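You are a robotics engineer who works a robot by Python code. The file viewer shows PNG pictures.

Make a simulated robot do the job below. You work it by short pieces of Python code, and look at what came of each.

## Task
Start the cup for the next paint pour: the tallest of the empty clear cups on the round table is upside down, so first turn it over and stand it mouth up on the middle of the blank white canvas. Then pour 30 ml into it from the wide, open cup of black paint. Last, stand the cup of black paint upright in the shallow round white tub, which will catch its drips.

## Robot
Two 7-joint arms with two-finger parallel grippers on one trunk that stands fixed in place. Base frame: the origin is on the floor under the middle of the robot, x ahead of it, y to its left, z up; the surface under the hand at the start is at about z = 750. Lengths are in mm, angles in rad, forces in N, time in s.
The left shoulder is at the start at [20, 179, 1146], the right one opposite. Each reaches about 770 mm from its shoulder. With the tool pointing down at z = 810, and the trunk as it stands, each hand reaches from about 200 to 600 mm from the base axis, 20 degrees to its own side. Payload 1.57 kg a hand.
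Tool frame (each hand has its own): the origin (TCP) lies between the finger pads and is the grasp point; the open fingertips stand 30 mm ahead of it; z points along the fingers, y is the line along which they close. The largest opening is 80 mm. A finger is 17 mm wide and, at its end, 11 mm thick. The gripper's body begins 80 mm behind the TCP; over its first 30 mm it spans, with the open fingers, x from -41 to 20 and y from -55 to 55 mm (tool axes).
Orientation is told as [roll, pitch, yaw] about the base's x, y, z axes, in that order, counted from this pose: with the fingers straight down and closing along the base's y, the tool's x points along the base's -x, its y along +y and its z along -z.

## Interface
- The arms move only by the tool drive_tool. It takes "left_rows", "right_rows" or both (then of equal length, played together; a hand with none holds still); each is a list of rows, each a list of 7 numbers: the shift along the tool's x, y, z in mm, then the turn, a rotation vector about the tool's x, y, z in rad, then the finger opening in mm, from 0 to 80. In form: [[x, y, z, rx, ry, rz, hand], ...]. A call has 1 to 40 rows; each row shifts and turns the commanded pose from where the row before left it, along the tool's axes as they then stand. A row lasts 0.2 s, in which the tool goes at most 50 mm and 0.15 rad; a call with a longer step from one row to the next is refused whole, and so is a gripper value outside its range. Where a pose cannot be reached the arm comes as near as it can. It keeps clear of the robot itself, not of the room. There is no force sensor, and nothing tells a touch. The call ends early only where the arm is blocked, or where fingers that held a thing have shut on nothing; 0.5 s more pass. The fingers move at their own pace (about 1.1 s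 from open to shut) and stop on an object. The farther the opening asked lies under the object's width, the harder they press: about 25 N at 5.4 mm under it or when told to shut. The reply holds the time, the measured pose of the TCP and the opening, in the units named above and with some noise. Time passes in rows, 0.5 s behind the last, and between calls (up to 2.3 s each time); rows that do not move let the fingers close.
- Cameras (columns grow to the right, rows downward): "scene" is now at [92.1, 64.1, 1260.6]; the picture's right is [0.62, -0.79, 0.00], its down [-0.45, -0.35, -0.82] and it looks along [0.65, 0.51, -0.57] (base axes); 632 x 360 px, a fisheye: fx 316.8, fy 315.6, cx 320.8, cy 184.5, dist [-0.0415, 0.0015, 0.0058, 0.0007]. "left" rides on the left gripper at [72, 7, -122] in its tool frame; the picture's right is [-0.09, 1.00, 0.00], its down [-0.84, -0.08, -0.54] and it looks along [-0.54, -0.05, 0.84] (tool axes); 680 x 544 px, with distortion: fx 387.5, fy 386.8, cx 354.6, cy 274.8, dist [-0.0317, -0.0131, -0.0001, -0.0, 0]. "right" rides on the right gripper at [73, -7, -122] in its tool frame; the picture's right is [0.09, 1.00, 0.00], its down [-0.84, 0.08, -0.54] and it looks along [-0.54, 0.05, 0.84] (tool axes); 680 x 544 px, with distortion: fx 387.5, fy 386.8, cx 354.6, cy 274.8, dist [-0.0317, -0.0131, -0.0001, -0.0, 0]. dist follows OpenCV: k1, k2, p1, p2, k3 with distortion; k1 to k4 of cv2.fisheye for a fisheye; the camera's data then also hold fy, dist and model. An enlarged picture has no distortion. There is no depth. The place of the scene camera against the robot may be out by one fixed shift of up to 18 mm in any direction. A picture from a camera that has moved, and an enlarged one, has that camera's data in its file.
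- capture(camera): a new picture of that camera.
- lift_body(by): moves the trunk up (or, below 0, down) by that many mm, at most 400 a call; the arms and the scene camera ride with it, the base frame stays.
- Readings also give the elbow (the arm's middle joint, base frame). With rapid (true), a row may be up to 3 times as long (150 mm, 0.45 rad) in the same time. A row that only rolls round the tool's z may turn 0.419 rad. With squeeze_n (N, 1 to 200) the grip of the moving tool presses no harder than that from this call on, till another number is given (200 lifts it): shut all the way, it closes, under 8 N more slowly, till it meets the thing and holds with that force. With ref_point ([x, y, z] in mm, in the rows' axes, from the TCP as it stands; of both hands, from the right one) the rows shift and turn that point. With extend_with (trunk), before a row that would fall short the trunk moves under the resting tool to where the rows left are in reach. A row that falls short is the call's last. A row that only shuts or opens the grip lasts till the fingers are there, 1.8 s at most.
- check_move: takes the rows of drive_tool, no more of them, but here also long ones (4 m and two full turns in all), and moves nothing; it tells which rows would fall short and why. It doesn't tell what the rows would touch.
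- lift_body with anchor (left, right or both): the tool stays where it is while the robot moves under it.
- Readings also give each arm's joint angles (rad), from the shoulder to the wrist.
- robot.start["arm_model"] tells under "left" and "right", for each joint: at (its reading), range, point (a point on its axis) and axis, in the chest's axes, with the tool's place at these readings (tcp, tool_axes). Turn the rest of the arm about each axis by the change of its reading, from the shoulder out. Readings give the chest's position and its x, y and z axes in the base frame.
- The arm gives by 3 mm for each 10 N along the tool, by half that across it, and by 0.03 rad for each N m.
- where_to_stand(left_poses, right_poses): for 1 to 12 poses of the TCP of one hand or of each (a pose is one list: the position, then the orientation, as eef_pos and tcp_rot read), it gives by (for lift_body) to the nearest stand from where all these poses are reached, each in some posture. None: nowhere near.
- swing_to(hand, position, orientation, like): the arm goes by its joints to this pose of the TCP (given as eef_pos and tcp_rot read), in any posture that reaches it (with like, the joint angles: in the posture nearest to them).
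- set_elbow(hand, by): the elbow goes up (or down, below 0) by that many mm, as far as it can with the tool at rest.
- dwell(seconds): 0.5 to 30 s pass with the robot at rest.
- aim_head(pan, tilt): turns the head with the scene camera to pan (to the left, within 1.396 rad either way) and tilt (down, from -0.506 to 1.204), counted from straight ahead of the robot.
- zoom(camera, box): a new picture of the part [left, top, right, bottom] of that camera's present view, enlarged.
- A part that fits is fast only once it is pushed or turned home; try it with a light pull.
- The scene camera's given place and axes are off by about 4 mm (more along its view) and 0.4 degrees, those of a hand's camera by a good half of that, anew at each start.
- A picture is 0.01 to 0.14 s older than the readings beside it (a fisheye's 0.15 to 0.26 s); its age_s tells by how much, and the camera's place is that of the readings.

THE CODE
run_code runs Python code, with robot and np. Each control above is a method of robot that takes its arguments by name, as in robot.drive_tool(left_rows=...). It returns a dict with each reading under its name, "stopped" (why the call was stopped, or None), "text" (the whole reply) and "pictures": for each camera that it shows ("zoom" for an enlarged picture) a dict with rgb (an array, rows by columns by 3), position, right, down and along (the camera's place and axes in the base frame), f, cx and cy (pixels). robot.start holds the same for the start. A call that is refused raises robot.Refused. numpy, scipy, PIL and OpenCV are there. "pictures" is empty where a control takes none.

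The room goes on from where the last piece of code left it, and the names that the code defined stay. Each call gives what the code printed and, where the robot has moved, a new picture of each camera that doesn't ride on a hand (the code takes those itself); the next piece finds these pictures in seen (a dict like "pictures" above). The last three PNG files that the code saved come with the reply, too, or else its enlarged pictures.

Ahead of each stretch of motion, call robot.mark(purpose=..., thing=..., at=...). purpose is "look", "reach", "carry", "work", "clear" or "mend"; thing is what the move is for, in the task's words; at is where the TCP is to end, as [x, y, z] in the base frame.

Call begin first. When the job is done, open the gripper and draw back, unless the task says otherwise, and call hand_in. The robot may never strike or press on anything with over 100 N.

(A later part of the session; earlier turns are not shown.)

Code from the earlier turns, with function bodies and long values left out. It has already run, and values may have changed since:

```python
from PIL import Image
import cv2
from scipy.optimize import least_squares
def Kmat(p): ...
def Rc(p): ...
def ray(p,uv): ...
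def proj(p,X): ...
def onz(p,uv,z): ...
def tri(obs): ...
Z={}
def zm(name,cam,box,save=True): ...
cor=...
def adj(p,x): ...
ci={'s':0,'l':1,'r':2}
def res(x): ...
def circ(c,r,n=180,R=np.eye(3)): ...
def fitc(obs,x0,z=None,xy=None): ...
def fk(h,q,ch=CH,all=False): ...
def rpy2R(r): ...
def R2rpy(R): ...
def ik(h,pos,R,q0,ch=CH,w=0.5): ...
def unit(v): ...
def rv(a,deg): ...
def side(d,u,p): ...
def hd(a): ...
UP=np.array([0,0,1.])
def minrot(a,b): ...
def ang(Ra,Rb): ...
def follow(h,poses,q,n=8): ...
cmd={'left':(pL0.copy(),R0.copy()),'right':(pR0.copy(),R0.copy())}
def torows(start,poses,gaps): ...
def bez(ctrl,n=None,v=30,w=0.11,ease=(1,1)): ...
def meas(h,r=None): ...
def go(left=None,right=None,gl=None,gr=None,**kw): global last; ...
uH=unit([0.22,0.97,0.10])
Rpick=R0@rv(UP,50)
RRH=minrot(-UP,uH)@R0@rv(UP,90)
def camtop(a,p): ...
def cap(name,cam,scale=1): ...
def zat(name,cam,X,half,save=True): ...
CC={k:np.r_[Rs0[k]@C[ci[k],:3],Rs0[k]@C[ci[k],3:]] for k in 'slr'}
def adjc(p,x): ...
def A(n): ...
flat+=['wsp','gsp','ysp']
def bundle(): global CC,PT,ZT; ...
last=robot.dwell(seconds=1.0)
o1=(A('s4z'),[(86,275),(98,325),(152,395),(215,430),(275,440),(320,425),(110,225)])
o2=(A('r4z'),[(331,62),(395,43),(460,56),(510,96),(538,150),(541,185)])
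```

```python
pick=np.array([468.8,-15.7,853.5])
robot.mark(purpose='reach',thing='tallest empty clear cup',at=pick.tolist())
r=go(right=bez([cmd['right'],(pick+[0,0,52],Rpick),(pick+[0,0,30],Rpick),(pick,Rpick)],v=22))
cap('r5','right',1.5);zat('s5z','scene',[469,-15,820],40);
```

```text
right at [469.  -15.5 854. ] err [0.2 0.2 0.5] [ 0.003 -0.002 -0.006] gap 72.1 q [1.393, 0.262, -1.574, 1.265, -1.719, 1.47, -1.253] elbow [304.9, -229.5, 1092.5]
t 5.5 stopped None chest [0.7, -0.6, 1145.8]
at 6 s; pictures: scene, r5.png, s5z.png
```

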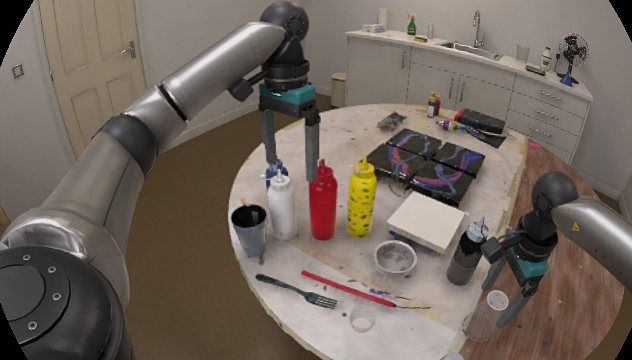

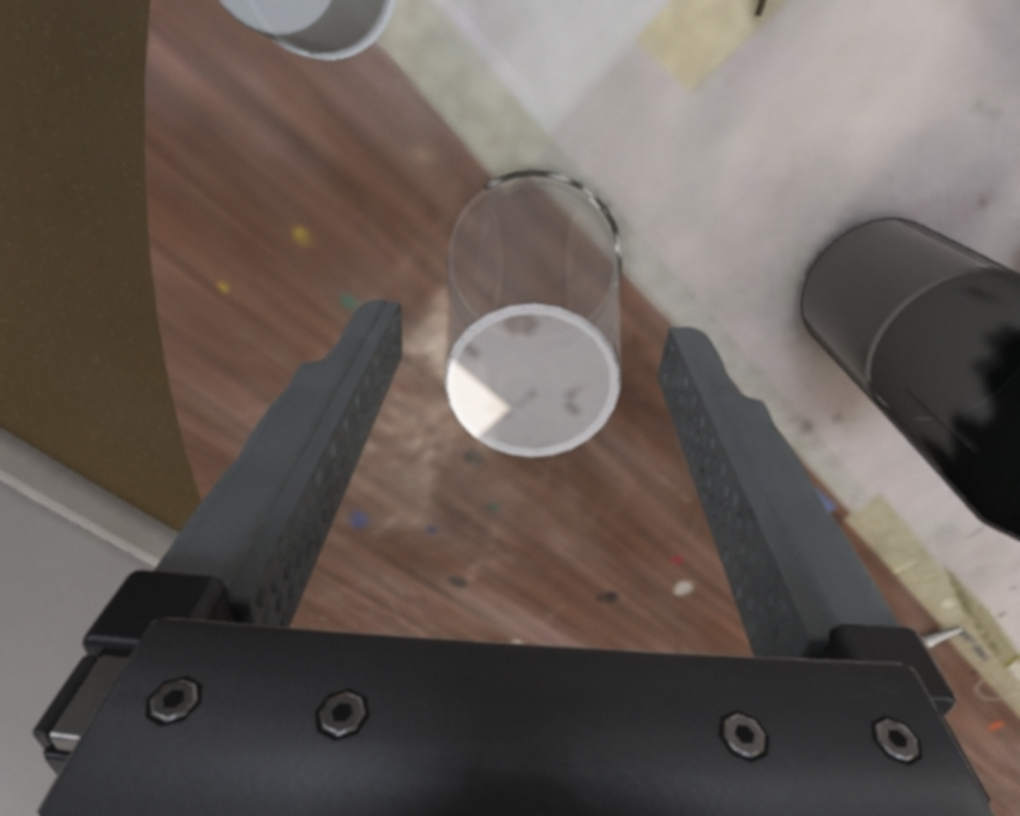

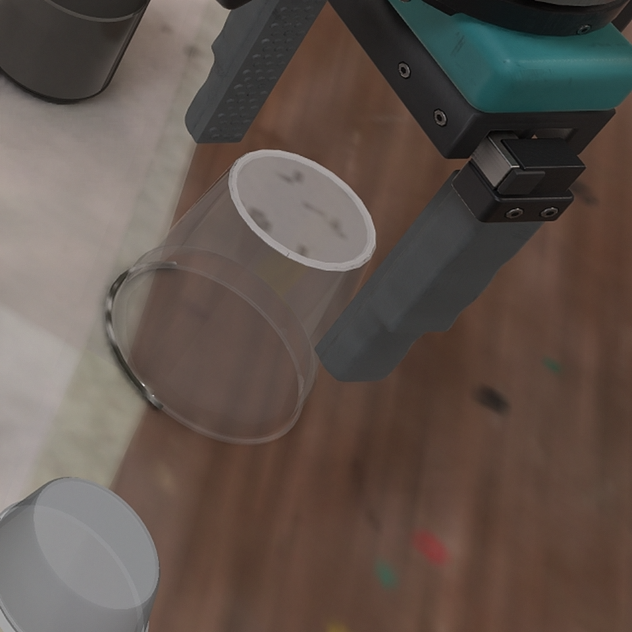

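```python
r=go(right=[cmd['right']],gr=0,squeeze_n=8)
print(r['text']);cap('r6','right',1.5);
```

```text
right at [469.  -15.4 854.1] err [0.2 0.3 0.6] [ 0.003 -0.002 -0.006] gap 46.5 q [1.393, 0.262, -1.574, 1.265, -1.719, 1.47, -1.253] elbow [304.9, -229.5, 1092.5]
t 7.8 stopped None chest [0.7, -0.5, 1145.8]
time_s: 7.8
left_eef_pos: [403.6, 379.7, 1013.1]
left_tcp_rot: [0.0, -0.001, 0.001]
left_finger_gap: 80.0
left_joint angles: [1.21, 1.115, -0.794, 1.545, 1.386, -2.011, 0.326]
left_elbow: [163.6, 432.3, 1112.9]
right_eef_pos: [469.0, -15.4, 854.1]
right_tcp_rot: [0.003, 0.001, -0.879]
right_finger_gap: 46.5
right_joint angles: [1.393, 0.262, -1.574, 1.265, -1.719, 1.47, -1.253]
right_elbow: [304.9, -229.5, 1092.5]
right joints allow a turn about the tool's z of: [4.363, -1.745]
trunk travel left (down, up): [-199.0, 371.0]
chest position: [0.7, -0.5, 1145.8]
chest axes: [[1.0, 0.0, 0.0], [0.0, 1.0, 0.0], [0.0, 0.0, 1.0]]
head pan, tilt: [0.663, 0.602]
at 8 s; pictures: scene, r6.png
```

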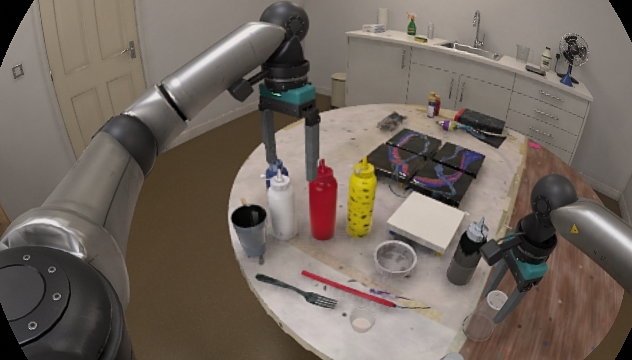

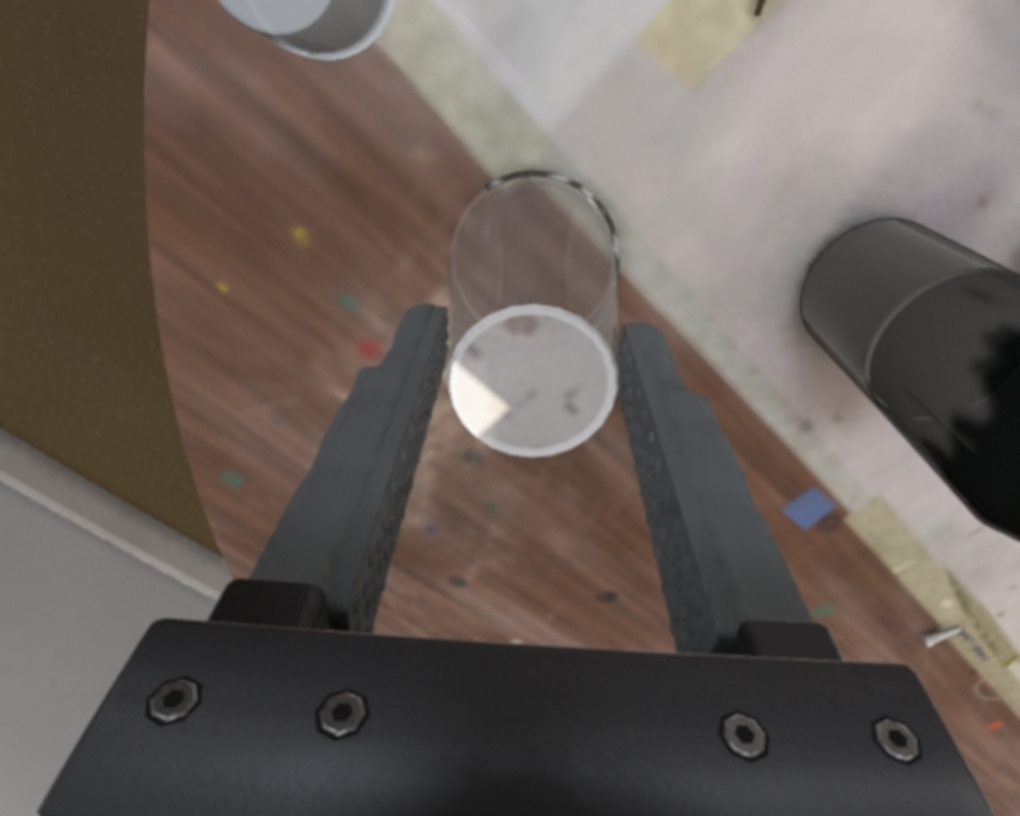

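```python
bH=np.array([460,55,995.])
dH=rv(uH,12)@minrot(UP,uH)@hd(0);RLH=side(dH,uH,40);pLH=bH+58*uH-10*RLH[:,2]
pr=bez([cmd['right'],(pick+[0,0,75],Rpick),(bH-3.5*uH,RRH)],w=0.11);n=len(pr)
pl=bez([cmd['left'],(pLH-95*RLH[:,2],RLH)],n=n)
print(n,robot.check_move(left_rows=torows(cmd['left'],pl,80),right_rows=torows(cmd['right'],pr,0))['text'])
ok=robot.check_move(left_rows=torows(cmd['left'],pl,80),right_rows=torows(cmd['right'],pr,0))['text']
if ok.startswith('every row'):
    robot.mark(purpose='carry',thing='tallest empty clear cup',at=pr[-1][0].tolist())
    r=go(left=pl,right=pr)
    cap('r7','right',1.5);cap('l7','left',1.5);zat('s7z','scene',bH+50*uH,55)
```

```text
19 every row is in reach
left at [ 416.4  190.2 1040.8] err [ 0.7  0.6 -0.3] [ 0.003 -0.001 -0.002] gap 80.0 q [0.709, 1.504, -0.764, 2.096, 2.236, -0.52, 0.962] elbow [60.1, 467.1, 1131.8]
right at [459.9  51.5 993.8] err [ 0.7 -0.1 -0.8] [-0.    -0.001  0.003] gap 45.7 q [0.611, 0.49, -0.728, 1.599, -0.895, 0.691, -1.613] elbow [189.8, -302.0, 943.7]
t 12.1 stopped None chest [-0.6, 0.3, 1146.2]
at 12 s; pictures: scene, r7.png, l7.png, s7z.png
```

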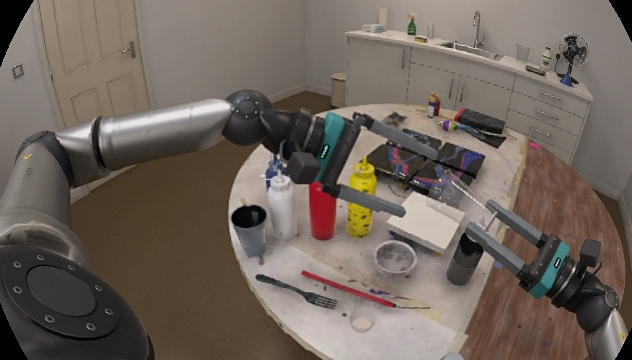

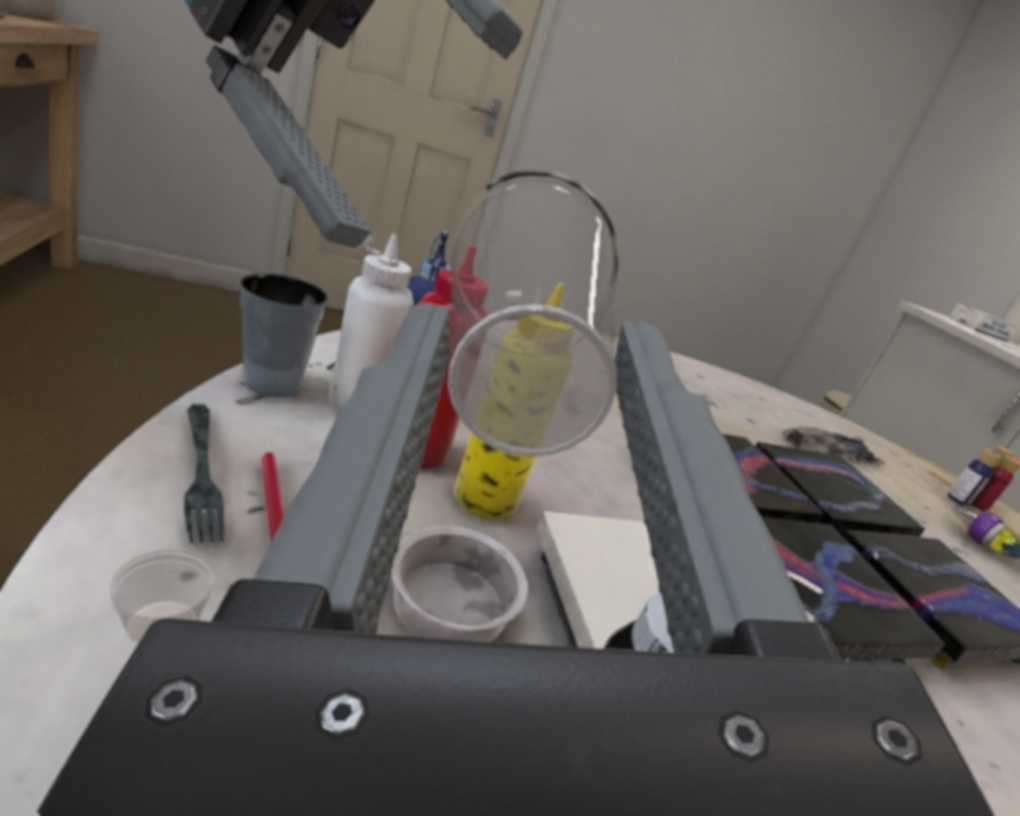

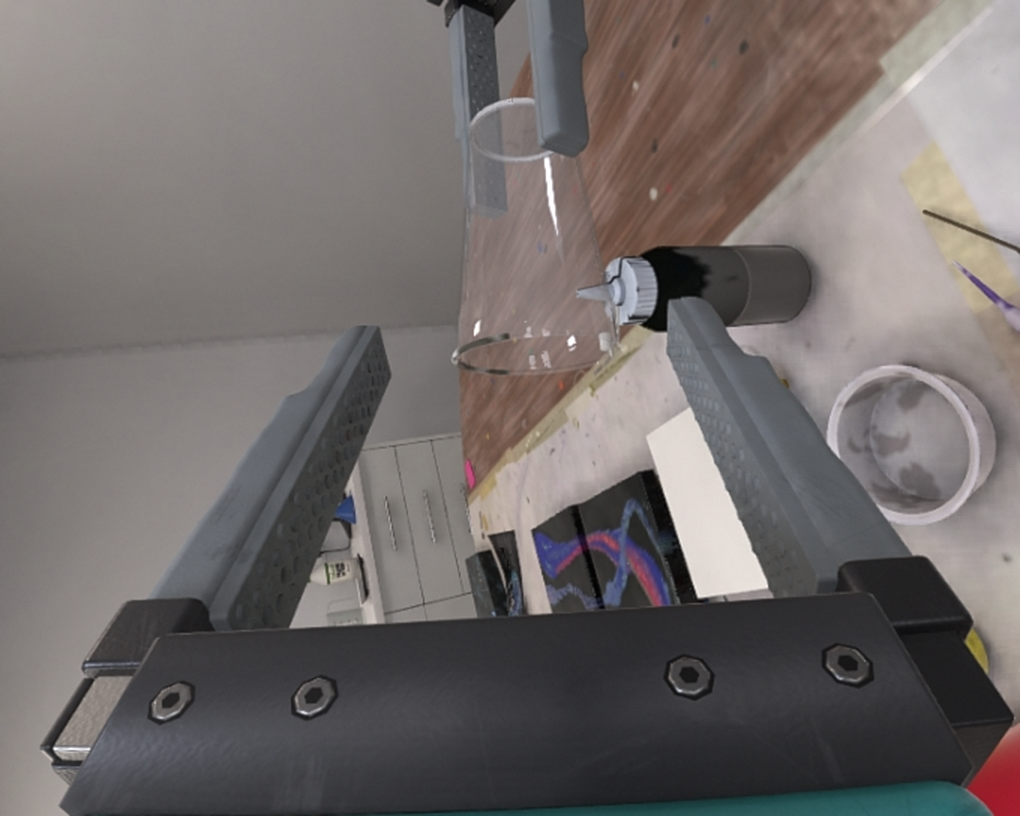

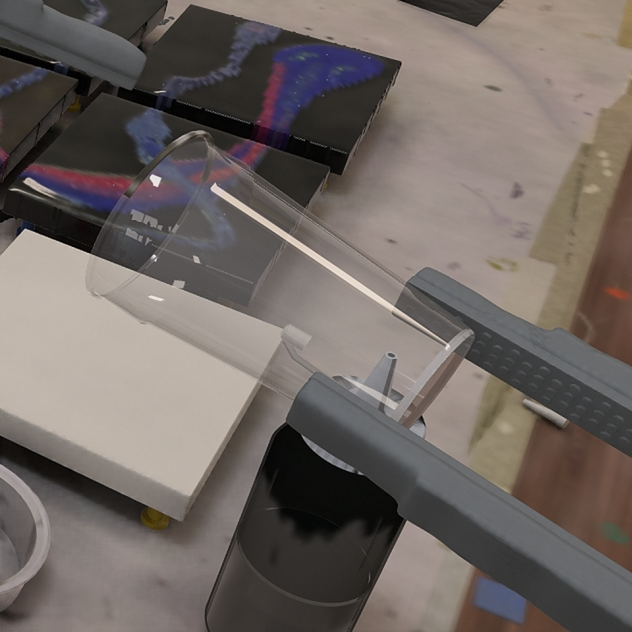

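```python
def overlay(n,rings,out=None,scale=1,gain=1.0):
    p=A(n);im=np.clip(Z[n]['rgb'].astype(float)*gain,0,255).astype(np.uint8);im=cv2.resize(im,None,fx=scale,fy=scale,interpolation=cv2.INTER_CUBIC)
    for X in rings:
        for u,v in (proj(p,X)+.5)*scale-.5:
            if 0<=u<im.shape[1]-1 and 0<=v<im.shape[0]-1: cv2.circle(im,(int(round(u)),int(round(v))),1,(0,255,0),-1)
    Image.fromarray(im).save((out or n+'_o')+'.png')
def cuprings(b,u,prof,n=40): return [circ(np.array(b)+h*np.array(u),r,n,minrot(UP,u)) for h,r in prof]
zat('l7z','left',bH+55*uH,105,False);zat('l7c','left',[600,200,790],125);zat('r7b','right',[373,475,805],48)
pm,Rm=meas('right')
overlay('l7z',cuprings(pm+3.7*Rm[:,2],Rm[:,2],[(0,21.6),(95.5,33.3)]),scale=1.5)
```

```text
at 12 s; pictures: l7c.png, r7b.png, l7z_o.png
```

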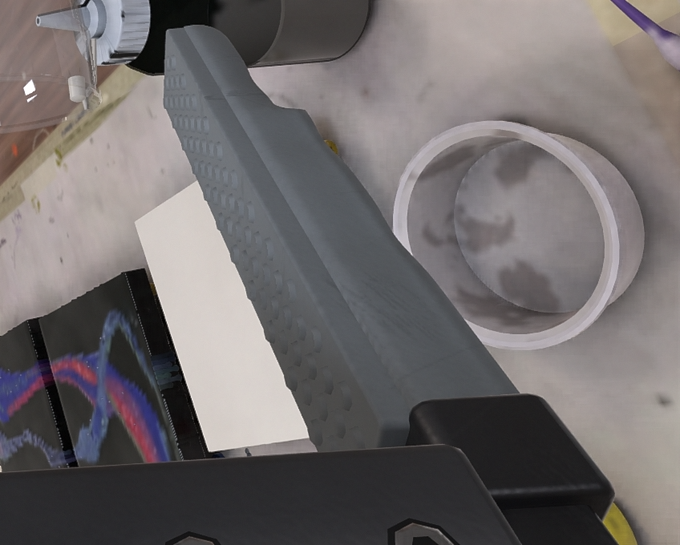

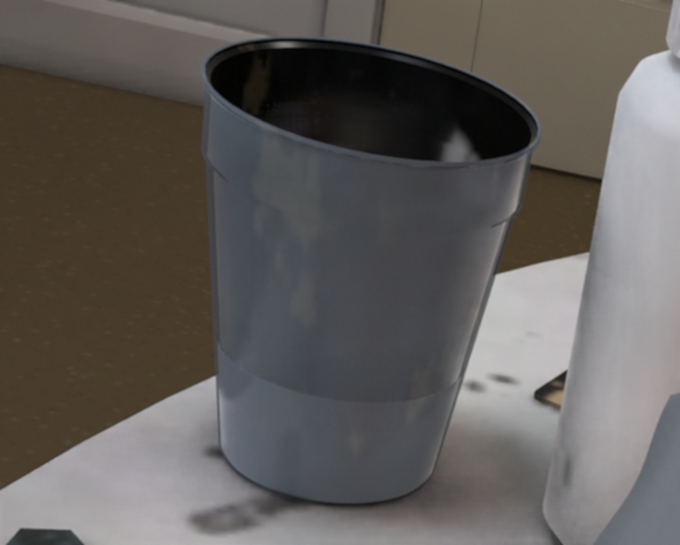

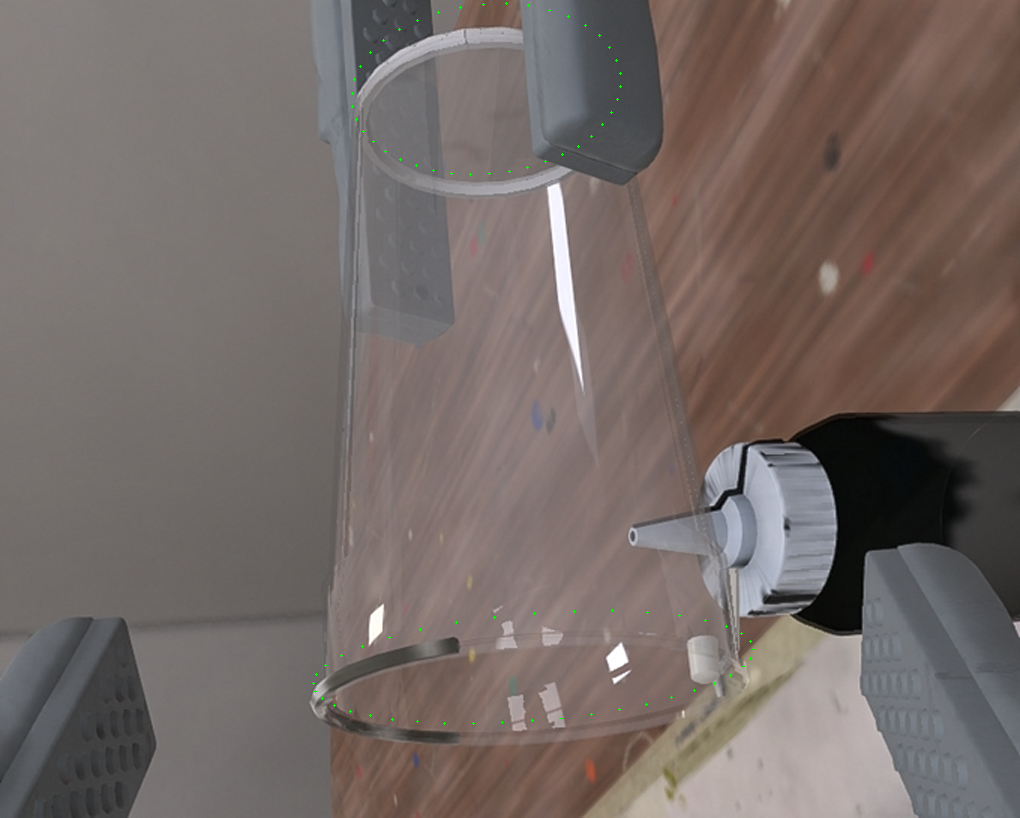

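```python
cor['btip']+=[('l7c',(37.5,18)),('s7z',(391,356))]
cor['cfr']+=[('l7c',(134,222))]
cor['cfl']=[('l7c',(208,451)),('s_canvas',(187,104)),('s7z',(25,229))]
cor['cnr']=[('r3',(555.5,225)),('s7z',(189,497))]
cor['sp3']+=[('l7c',(663,401))]
cor['wsp']+=[('l7z',(828/1.5,276/1.5))]
cor['wire']+=[('l7',(924/1.5,211.5/1.5))]
cor['sp5']+=[('r7b',(218,520))]
cor['cnl']+=[('r7',(543/1.5,513/1.5))]
cor['ytip']=[('r7',(561/1.5,285/1.5)),('s_bot',(535,138))]
bundle();print(PT)
for h,n in (('left','l7'),('right','r7')):
    p,R=meas(h);print(proj(A(n),p+np.array([[8.5,-40,30],[-8.5,-40,30],[8.5,40,30],[-8.5,40,30]])*[1,last[h+'_finger_gap']/80,1]@R.T)*1.5)
overlay('l7z',cuprings(pm+3.7*Rm[:,2],Rm[:,2],[(0,21.6),(95.5,33.3)]),scale=1.5)
overlay('s7z',cuprings(pm+3.7*Rm[:,2],Rm[:,2],[(0,21.6),(95.5,33.3)]),scale=1.5)
overlay('r7',cuprings(pm+3.7*Rm[:,2],Rm[:,2],[(0,21.6),(95.5,33.3)]),scale=1.5)
```

```text
[[-4.3627  0.4545 -7.3161 -0.0067 -0.0049  0.0004]
 [ 1.7672 -0.6227 -2.4561  0.0009  0.0015  0.004 ]
 [-0.7675 -0.5204  1.6983  0.0008 -0.0034 -0.0009]] 751.6326943640053 3.5900584689450254 0.5186751432516569
{'wire': array([461.1,  92.3, 753.6]), 'pip': array([459.6, 127. , 754.8]), 'sp1': array([355.5, 223.6, 751.6]), 'sp2': array([400.4, 101.6, 751.6]), 'sp3': array([505.5, 285. , 751.8]), 'sp4': array([447.1, 297.8, 751.6]), 'btip': array([567.2,  71.5, 923.6]), 'blue': array([658.2,  -6.5, 751.6]), 'cnl': array([593.9, 276.4, 788.5]), 'sp5': array([352. , 438.2, 751.7]), 'stick': array([477.3, 644.1, 754.5]), 'rtip': array([508.7, 392.8, 950.5]), 'rimend': array([440.4,  63.9, 753.5]), 'wcap': array([432.8, 488.8, 911. ]), 'cnr': array([594.8, 124.9, 786.7]), 'cfr': array([742.3, 125.1, 790.7]), 'wsp': array([661.1, -88.5, 751.6]), 'gsp': array([427.2, -80.3, 751.6]),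 'ysp': array([398. , -70.6, 751.6]), 'cfl': array([742.1, 275. , 791.5]), 'ytip': array([565.6, 331.1, 953.5])}
[[382.9453 327.855 ]
 [395.8481 378.9821]
 [662.6234 302.7299]
 [661.1675 356.2977]]
[[460.5521 309.9488]
 [458.9291 364.5634]
 [625.5537 324.4007]
 [615.1769 377.5232]]
at 12 s; pictures: l7z_o.png, s7z_o.png, r7_o.png
```

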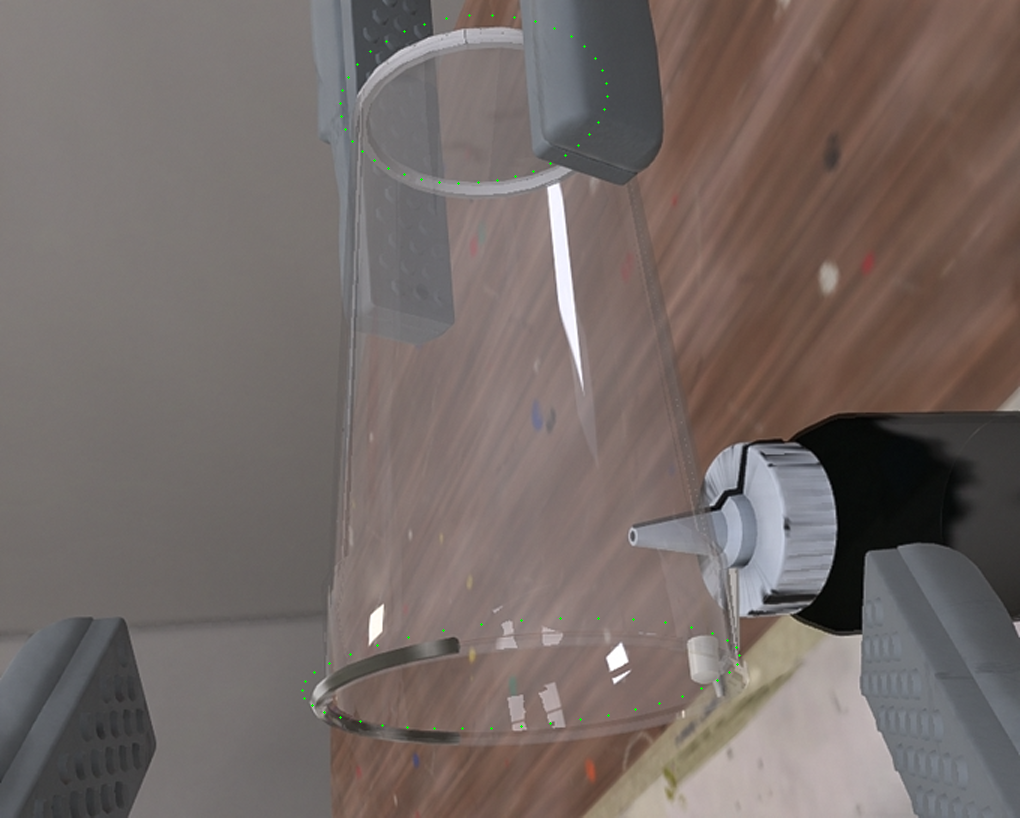

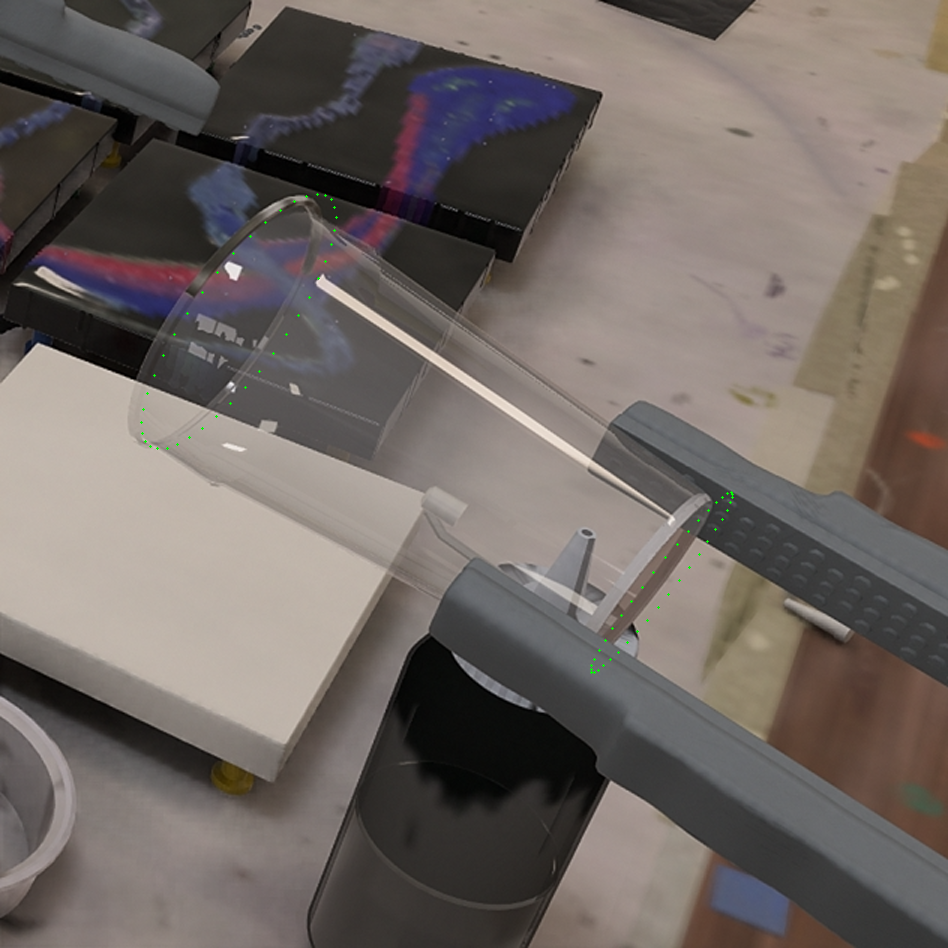

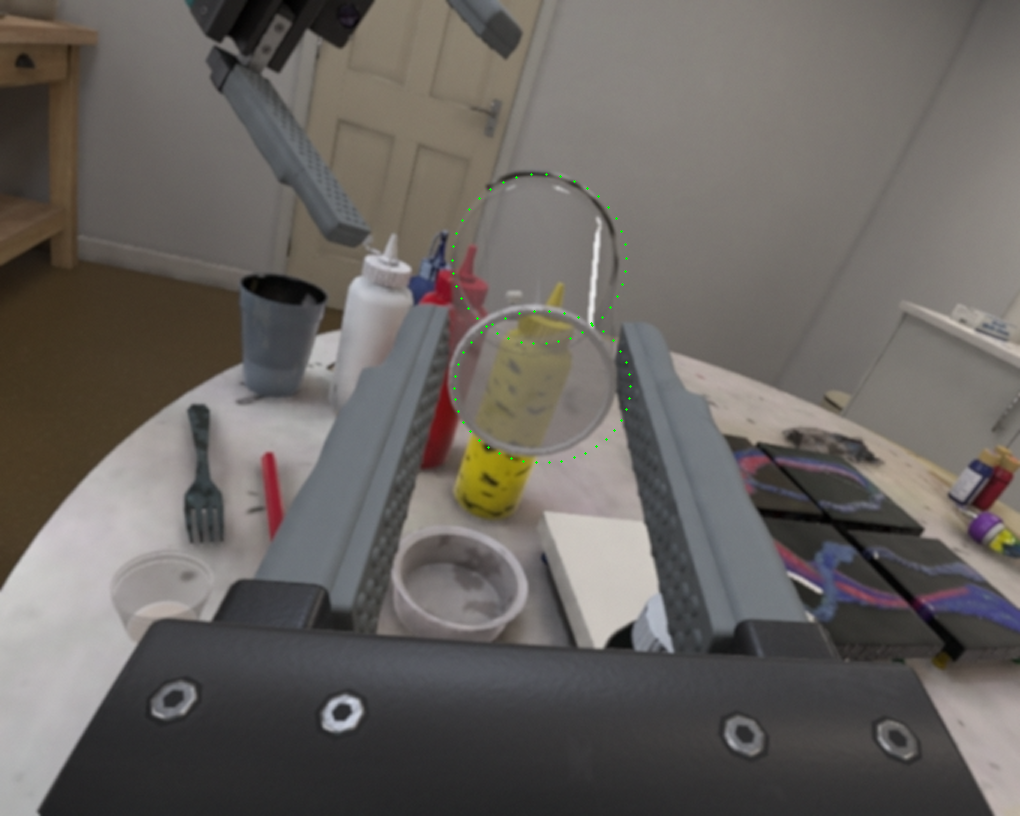

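```python
tips={'L':(meas('left',robot.start),np.array([(379,327),(391,375),(669,300),(667,352)])/1.5-.17),'R':(meas('right',robot.start),np.array([(514,403),(517,470),(910,438),(895,502)])/2-.25)}
PO={}
def pkey(n):
    p=Z[n]
    for k in PO:
        if k[0]==n[0].lower() and np.linalg.norm(np.array(k[1:])-p['position'])<1.2: return k
    k=(n[0].lower(),*p['position']);PO[k]=np.zeros(6);return k
def A(n): return adjc(Z[n],CC[n[0].lower()]+PO[pkey(n)])
def bundle():
    global CC,ZT,PT
    keys=list(cor);X0=np.array([tri([(A(n),uv) for n,uv in cor[k]])[0] for k in keys])
    pk={n:pkey(n) for k in keys for n,_ in cor[k]};pks=list(set(pk.values()));m=len(pks)
    def res(x):
        r=[];C=x[:18].reshape(3,6);zt=x[18];hw=x[19];O=x[20:20+6*m].reshape(-1,6);X=x[20+6*m:].reshape(-1,3);cache={}
        for k,Xi in zip(keys,X):
            for n,uv in cor[k]:
                if n not in cache: cache[n]=adjc(Z[n],C[ci[n[0].lower()]]+O[pks.index(pk[n])])
                r+=list((proj(cache[n],Xi)[0]-uv)/(0.4+Z[n]['f']*0.0008))
            if k in flat: r.append((Xi[2]-zt)/0.5)
        cz=np.array([X[keys.index(k)][2] for k in ('cnl','cnr','cfl','cfr')]);r+=list((cz-cz.mean())/0.5)
        for n,((p,R),uv) in tips.items():
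            r+=list((proj(adjc(Z[n],C[ci[n.lower()]]),p+np.array([[8.2,-hw,30],[-8.2,-hw,30],[8.2,hw,30],[-8.2,hw,30]])@R.T)-uv).ravel()/1.5)
        r.append((hw-40.3)/0.5)
        r+=list(C[0,:3]/10)+list(C[0,3:]/0.007)
        for i in (1,2): r+=list(C[i,:3]/2.5)+list(C[i,3:]/0.004)
        r+=list((O[:,:3]/0.5).ravel())+list((O[:,3:]/0.0015).ravel())
        return np.array(r)
    s=least_squares(res,np.r_[CC['s'],CC['l'],CC['r'],752,40.3,np.zeros(6*m),X0.ravel()],loss='soft_l1',x_scale='jac',max_nfev=15)
    C=s.x[:18].reshape(3,6);CC=dict(zip('slr',C));ZT=s.x[18];PT=dict(zip(keys,s.x[20+6*m:].reshape(-1,3).round(1)))
    for k,o in zip(pks,s.x[20:20+6*m].reshape(-1,6)): PO[k]=o
    print(C,ZT,s.x[19],np.abs(s.fun).max(),s.fun.std())
bundle();print({k:PT[k] for k in ('cnl','cnr','cfl','cfr','btip','ytip','rtip')})
print(fitc([(A('s4z'),[(244,108),(256,80),(290,70),(340,82),(390,113),(420,150),(428,185),(415,212),(380,223),(330,211),(280,178),(252,140)]),(A('r4z'),[(347,279),(390,292),(425,322),(447,380),(438,417),(400,449),(350,461),(310,456),(280,441)])],[469,-15,851,21.4]))
overlay('l7z',cuprings(pm+6*Rm[:,2],Rm[:,2],[(0,21.8),(95.5,33.6)]),scale=1.5)
```

```text
[[-3.6072  0.1627 -7.7044 -0.0082 -0.0049 -0.0013]
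 [ 1.2174 -1.3883 -1.783   0.0001  0.0011  0.0014]
 [-1.9358  0.5554  1.8696  0.0018 -0.0027 -0.0032]] 751.4804236969048 40.71975147346983 5.425386331392796 0.6063917158672399
{'cnl': array([593.5, 275.1, 788.7]), 'cnr': array([593.4, 123.7, 788.8]), 'cfl': array([745. , 274.8, 788.8]), 'cfr': array([744.4, 124.3, 789. ]), 'btip': array([567.7,  70.6, 923.4]), 'ytip': array([564.3, 329.7, 953.7]), 'rtip': array([508.2, 391.9, 950. ])}
(array([468.3, -17.2, 848.2,  21.8]), np.float64(0.45))
at 12 s; pictures: l7z_o.png
```

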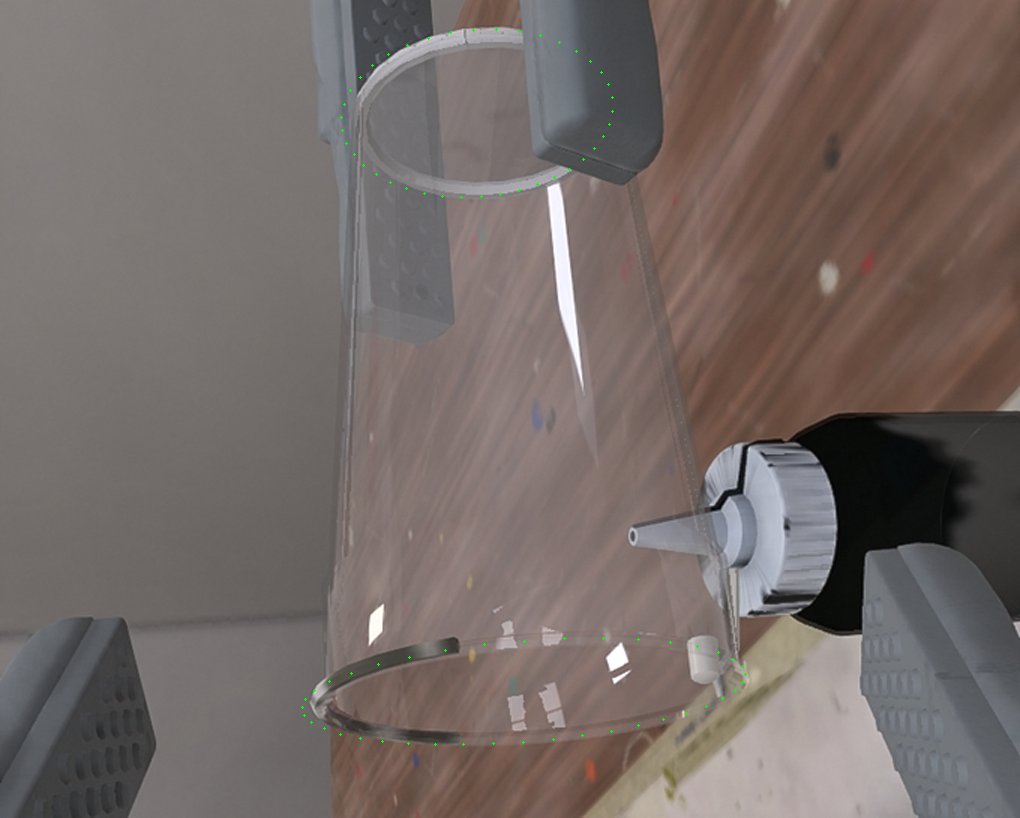

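```python
bC=pm+6*Rm[:,2]
eL=meas('left')[0]-cmd['left'][0]
pLH=bC+57*uH-10*RLH[:,2]+1.2*RLH[:,1]-eL
robot.mark(purpose='reach',thing='tallest empty clear cup (hand-over to the left hand)',at=pLH.tolist())
r=go(left=bez([cmd['left'],(pLH,RLH)],v=22))
cap('l8','left',1.5);cap('r8','right',1.5);zat('s8z','scene',bC+50*uH,60);
```

```text
left at [ 468.1  119.3 1002.9] err [ 1.  -0.5 -0.3] [ 0.003 -0.001 -0.002] gap 80.0 q [0.845, 1.148, -0.911, 1.99, 1.696, -0.529, 1.358] elbow [134.7, 433.8, 1065.5]
t 13.8 stopped None chest [-0.5, 0.2, 1146.2]
at 14 s; pictures: scene, l8.png, r8.png, s8z.png
```

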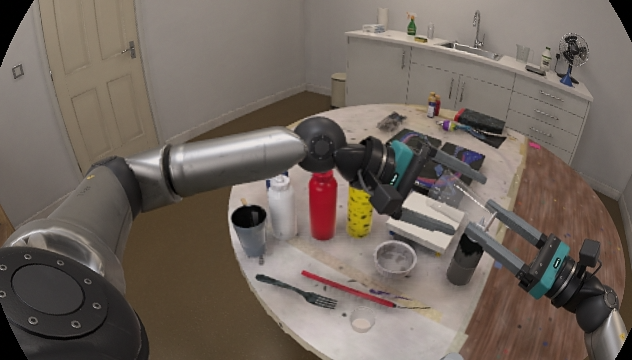

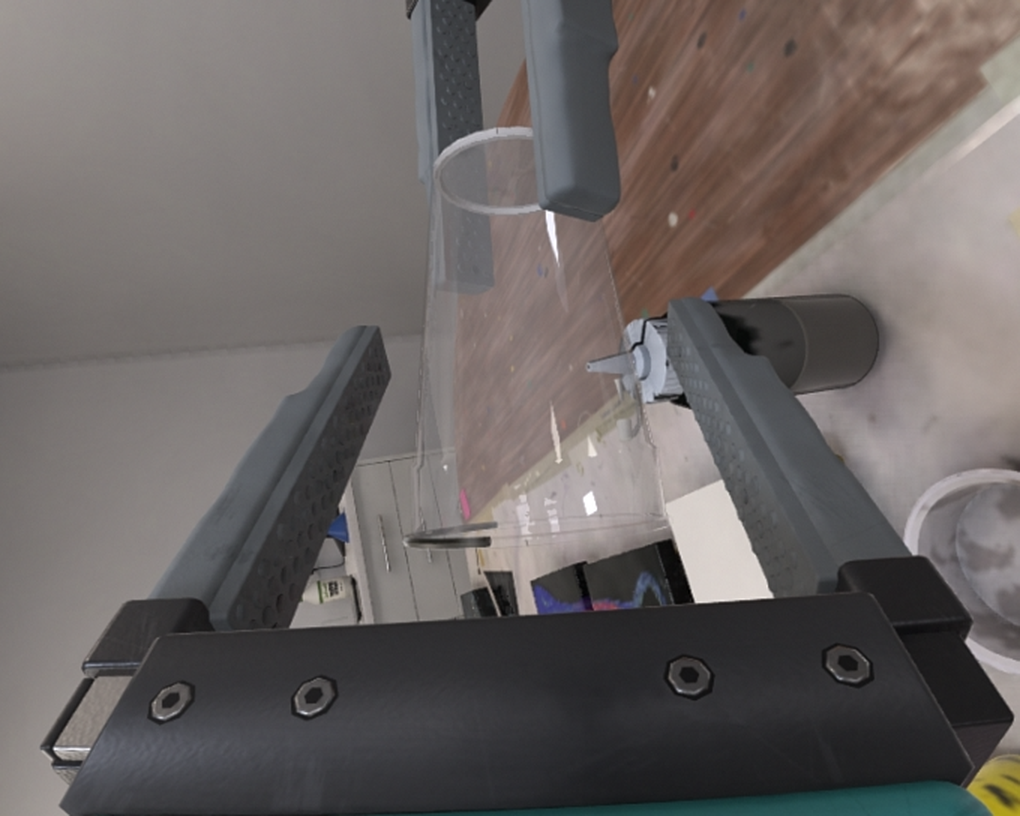

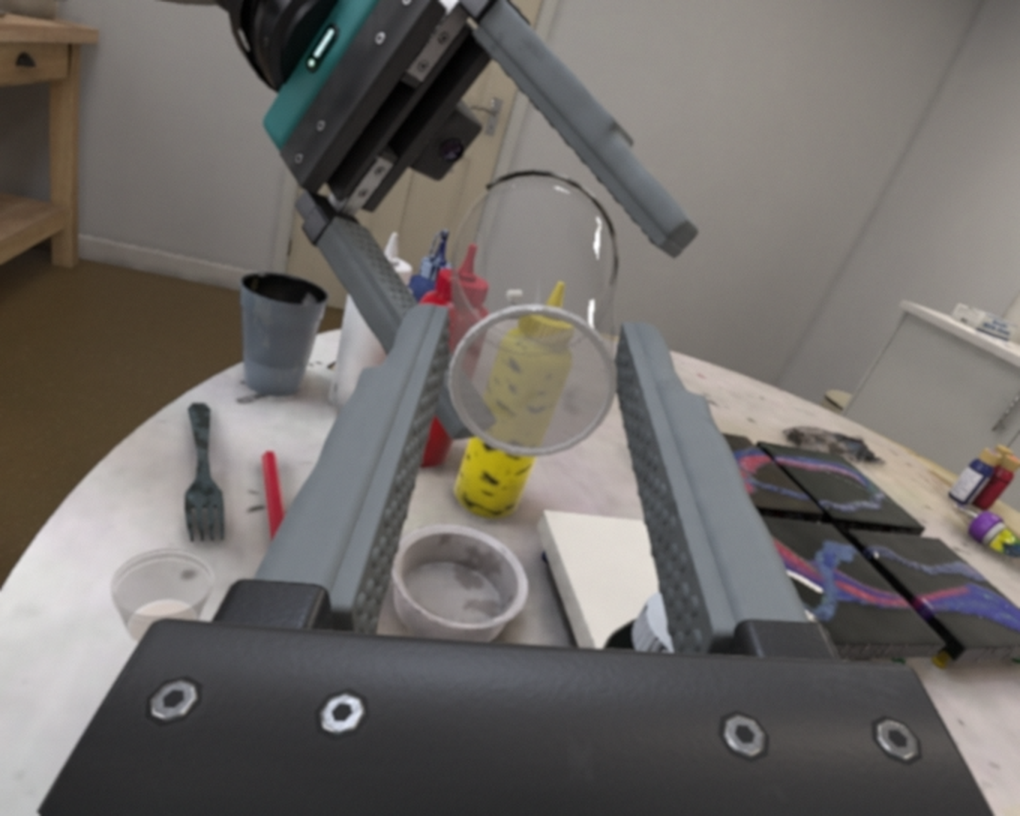

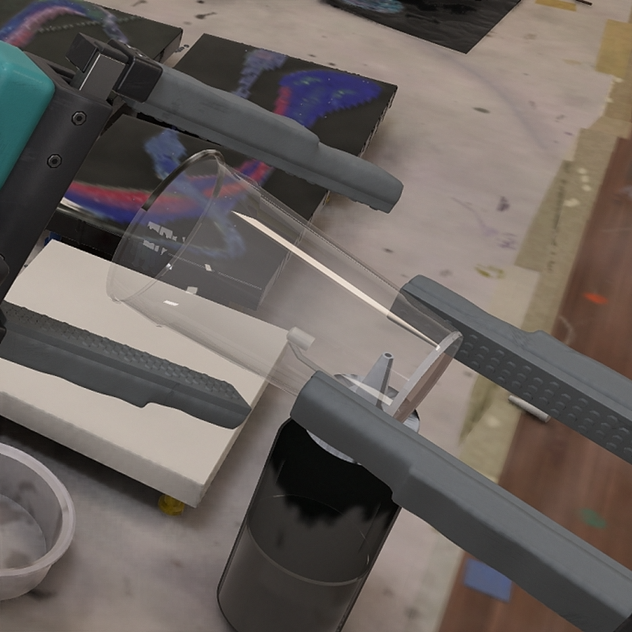

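```python
zat('l8z','left',bC+45*uH,160,False)
r=go(left=[cmd['left']],gl=0,squeeze_n=6)
cap('l9','left',1.5);zat('s9z','scene',bC+50*uH,60);print(r['right_finger_gap'])
```

```text
left at [ 468.1  119.5 1002.7] err [ 1.  -0.3 -0.5] [ 0.003 -0.001 -0.002] gap 56.3 q [0.845, 1.148, -0.911, 1.99, 1.695, -0.529, 1.36] elbow [134.7, 433.8, 1065.5]
t 15.9 stopped None chest [-0.6, 0.3, 1146.2]
45.6
at 16 s; pictures: scene, l9.png, s9z.png
```

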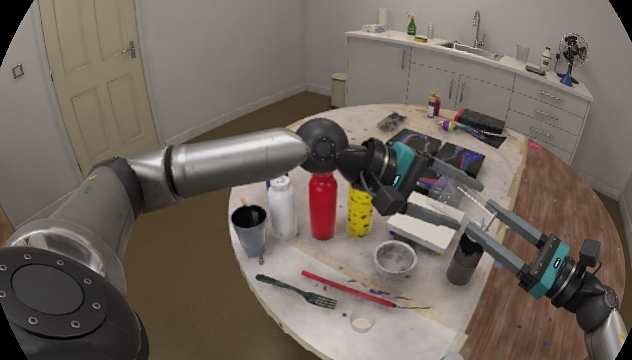

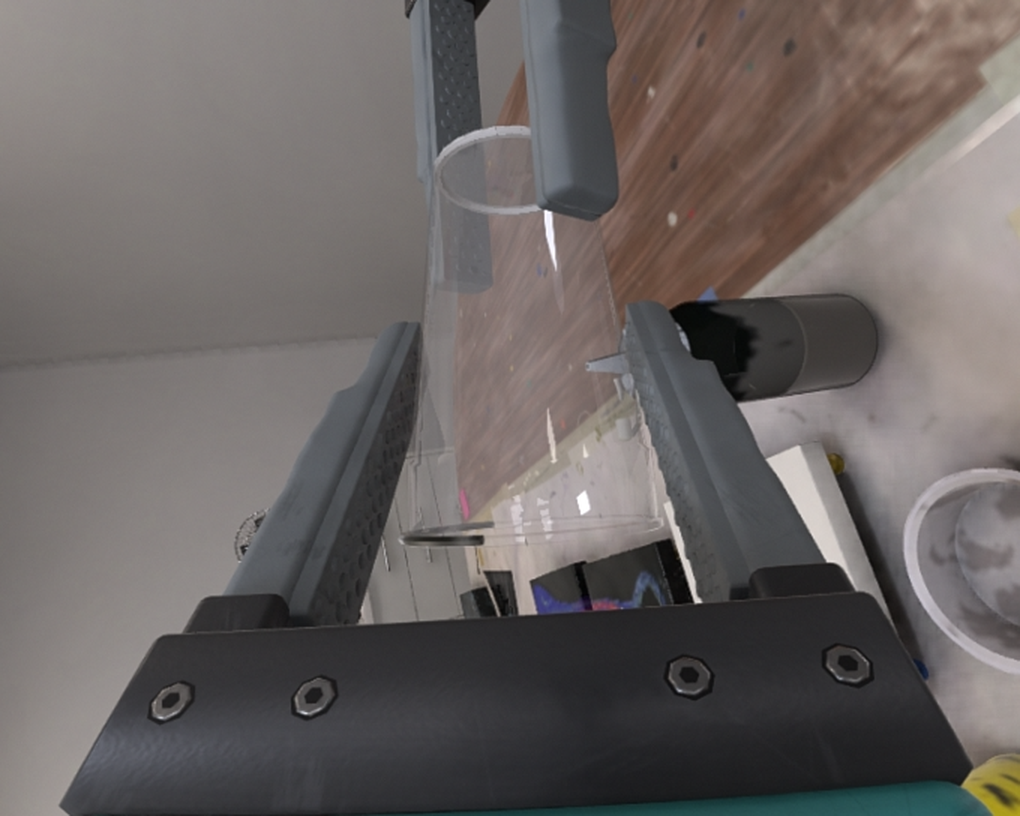

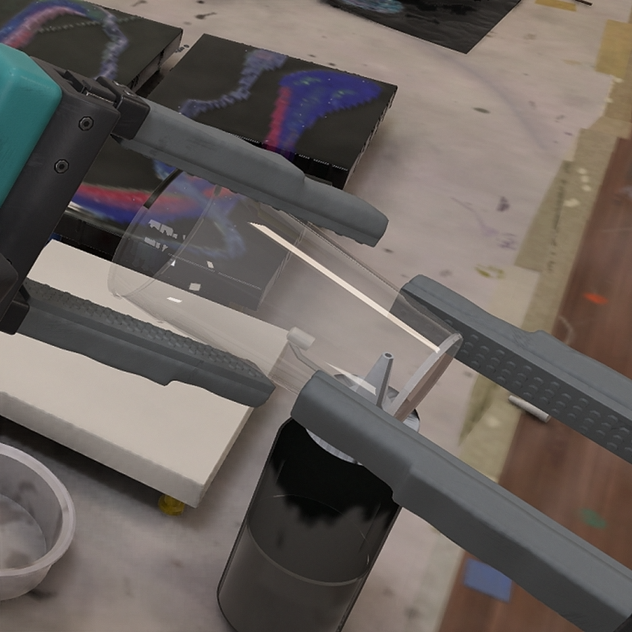

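```python
obs=(np.array([375,48,900.]),camtop(50,12))
pr=[cmd['right']]+bez([cmd['right'],(cmd['right'][0]-60*uH,RRH),(np.array([410,5,950.]),camtop(62,4)),obs],v=26)
ok=robot.check_move(right_rows=torows(cmd['right'],pr,66))['text'];print(len(pr),ok)
if ok.startswith('every row'):
    robot.mark(purpose='clear',thing='tallest empty clear cup',at=obs[0].tolist())
    r=go(right=pr,gr=66)
    cap('l10','left',1.5);cap('r10','right',1.5);zat('s10z','scene',bC+50*uH,60);print(r['left_finger_gap'])
```

```text
11 every row is in reach
right at [375.1  48.4 897.8] err [ 0.1  0.4 -2.2] [ 0.001 -0.     0.003] gap 65.8 q [1.028, 0.784, -1.794, 2.18, -0.653, -0.639, -1.45] elbow [209.0, -365.7, 1022.5]
t 19.1 stopped None chest [0.1, -0.3, 1145.8]
56.6
at 19 s; pictures: scene, l10.png, r10.png, s10z.png
```

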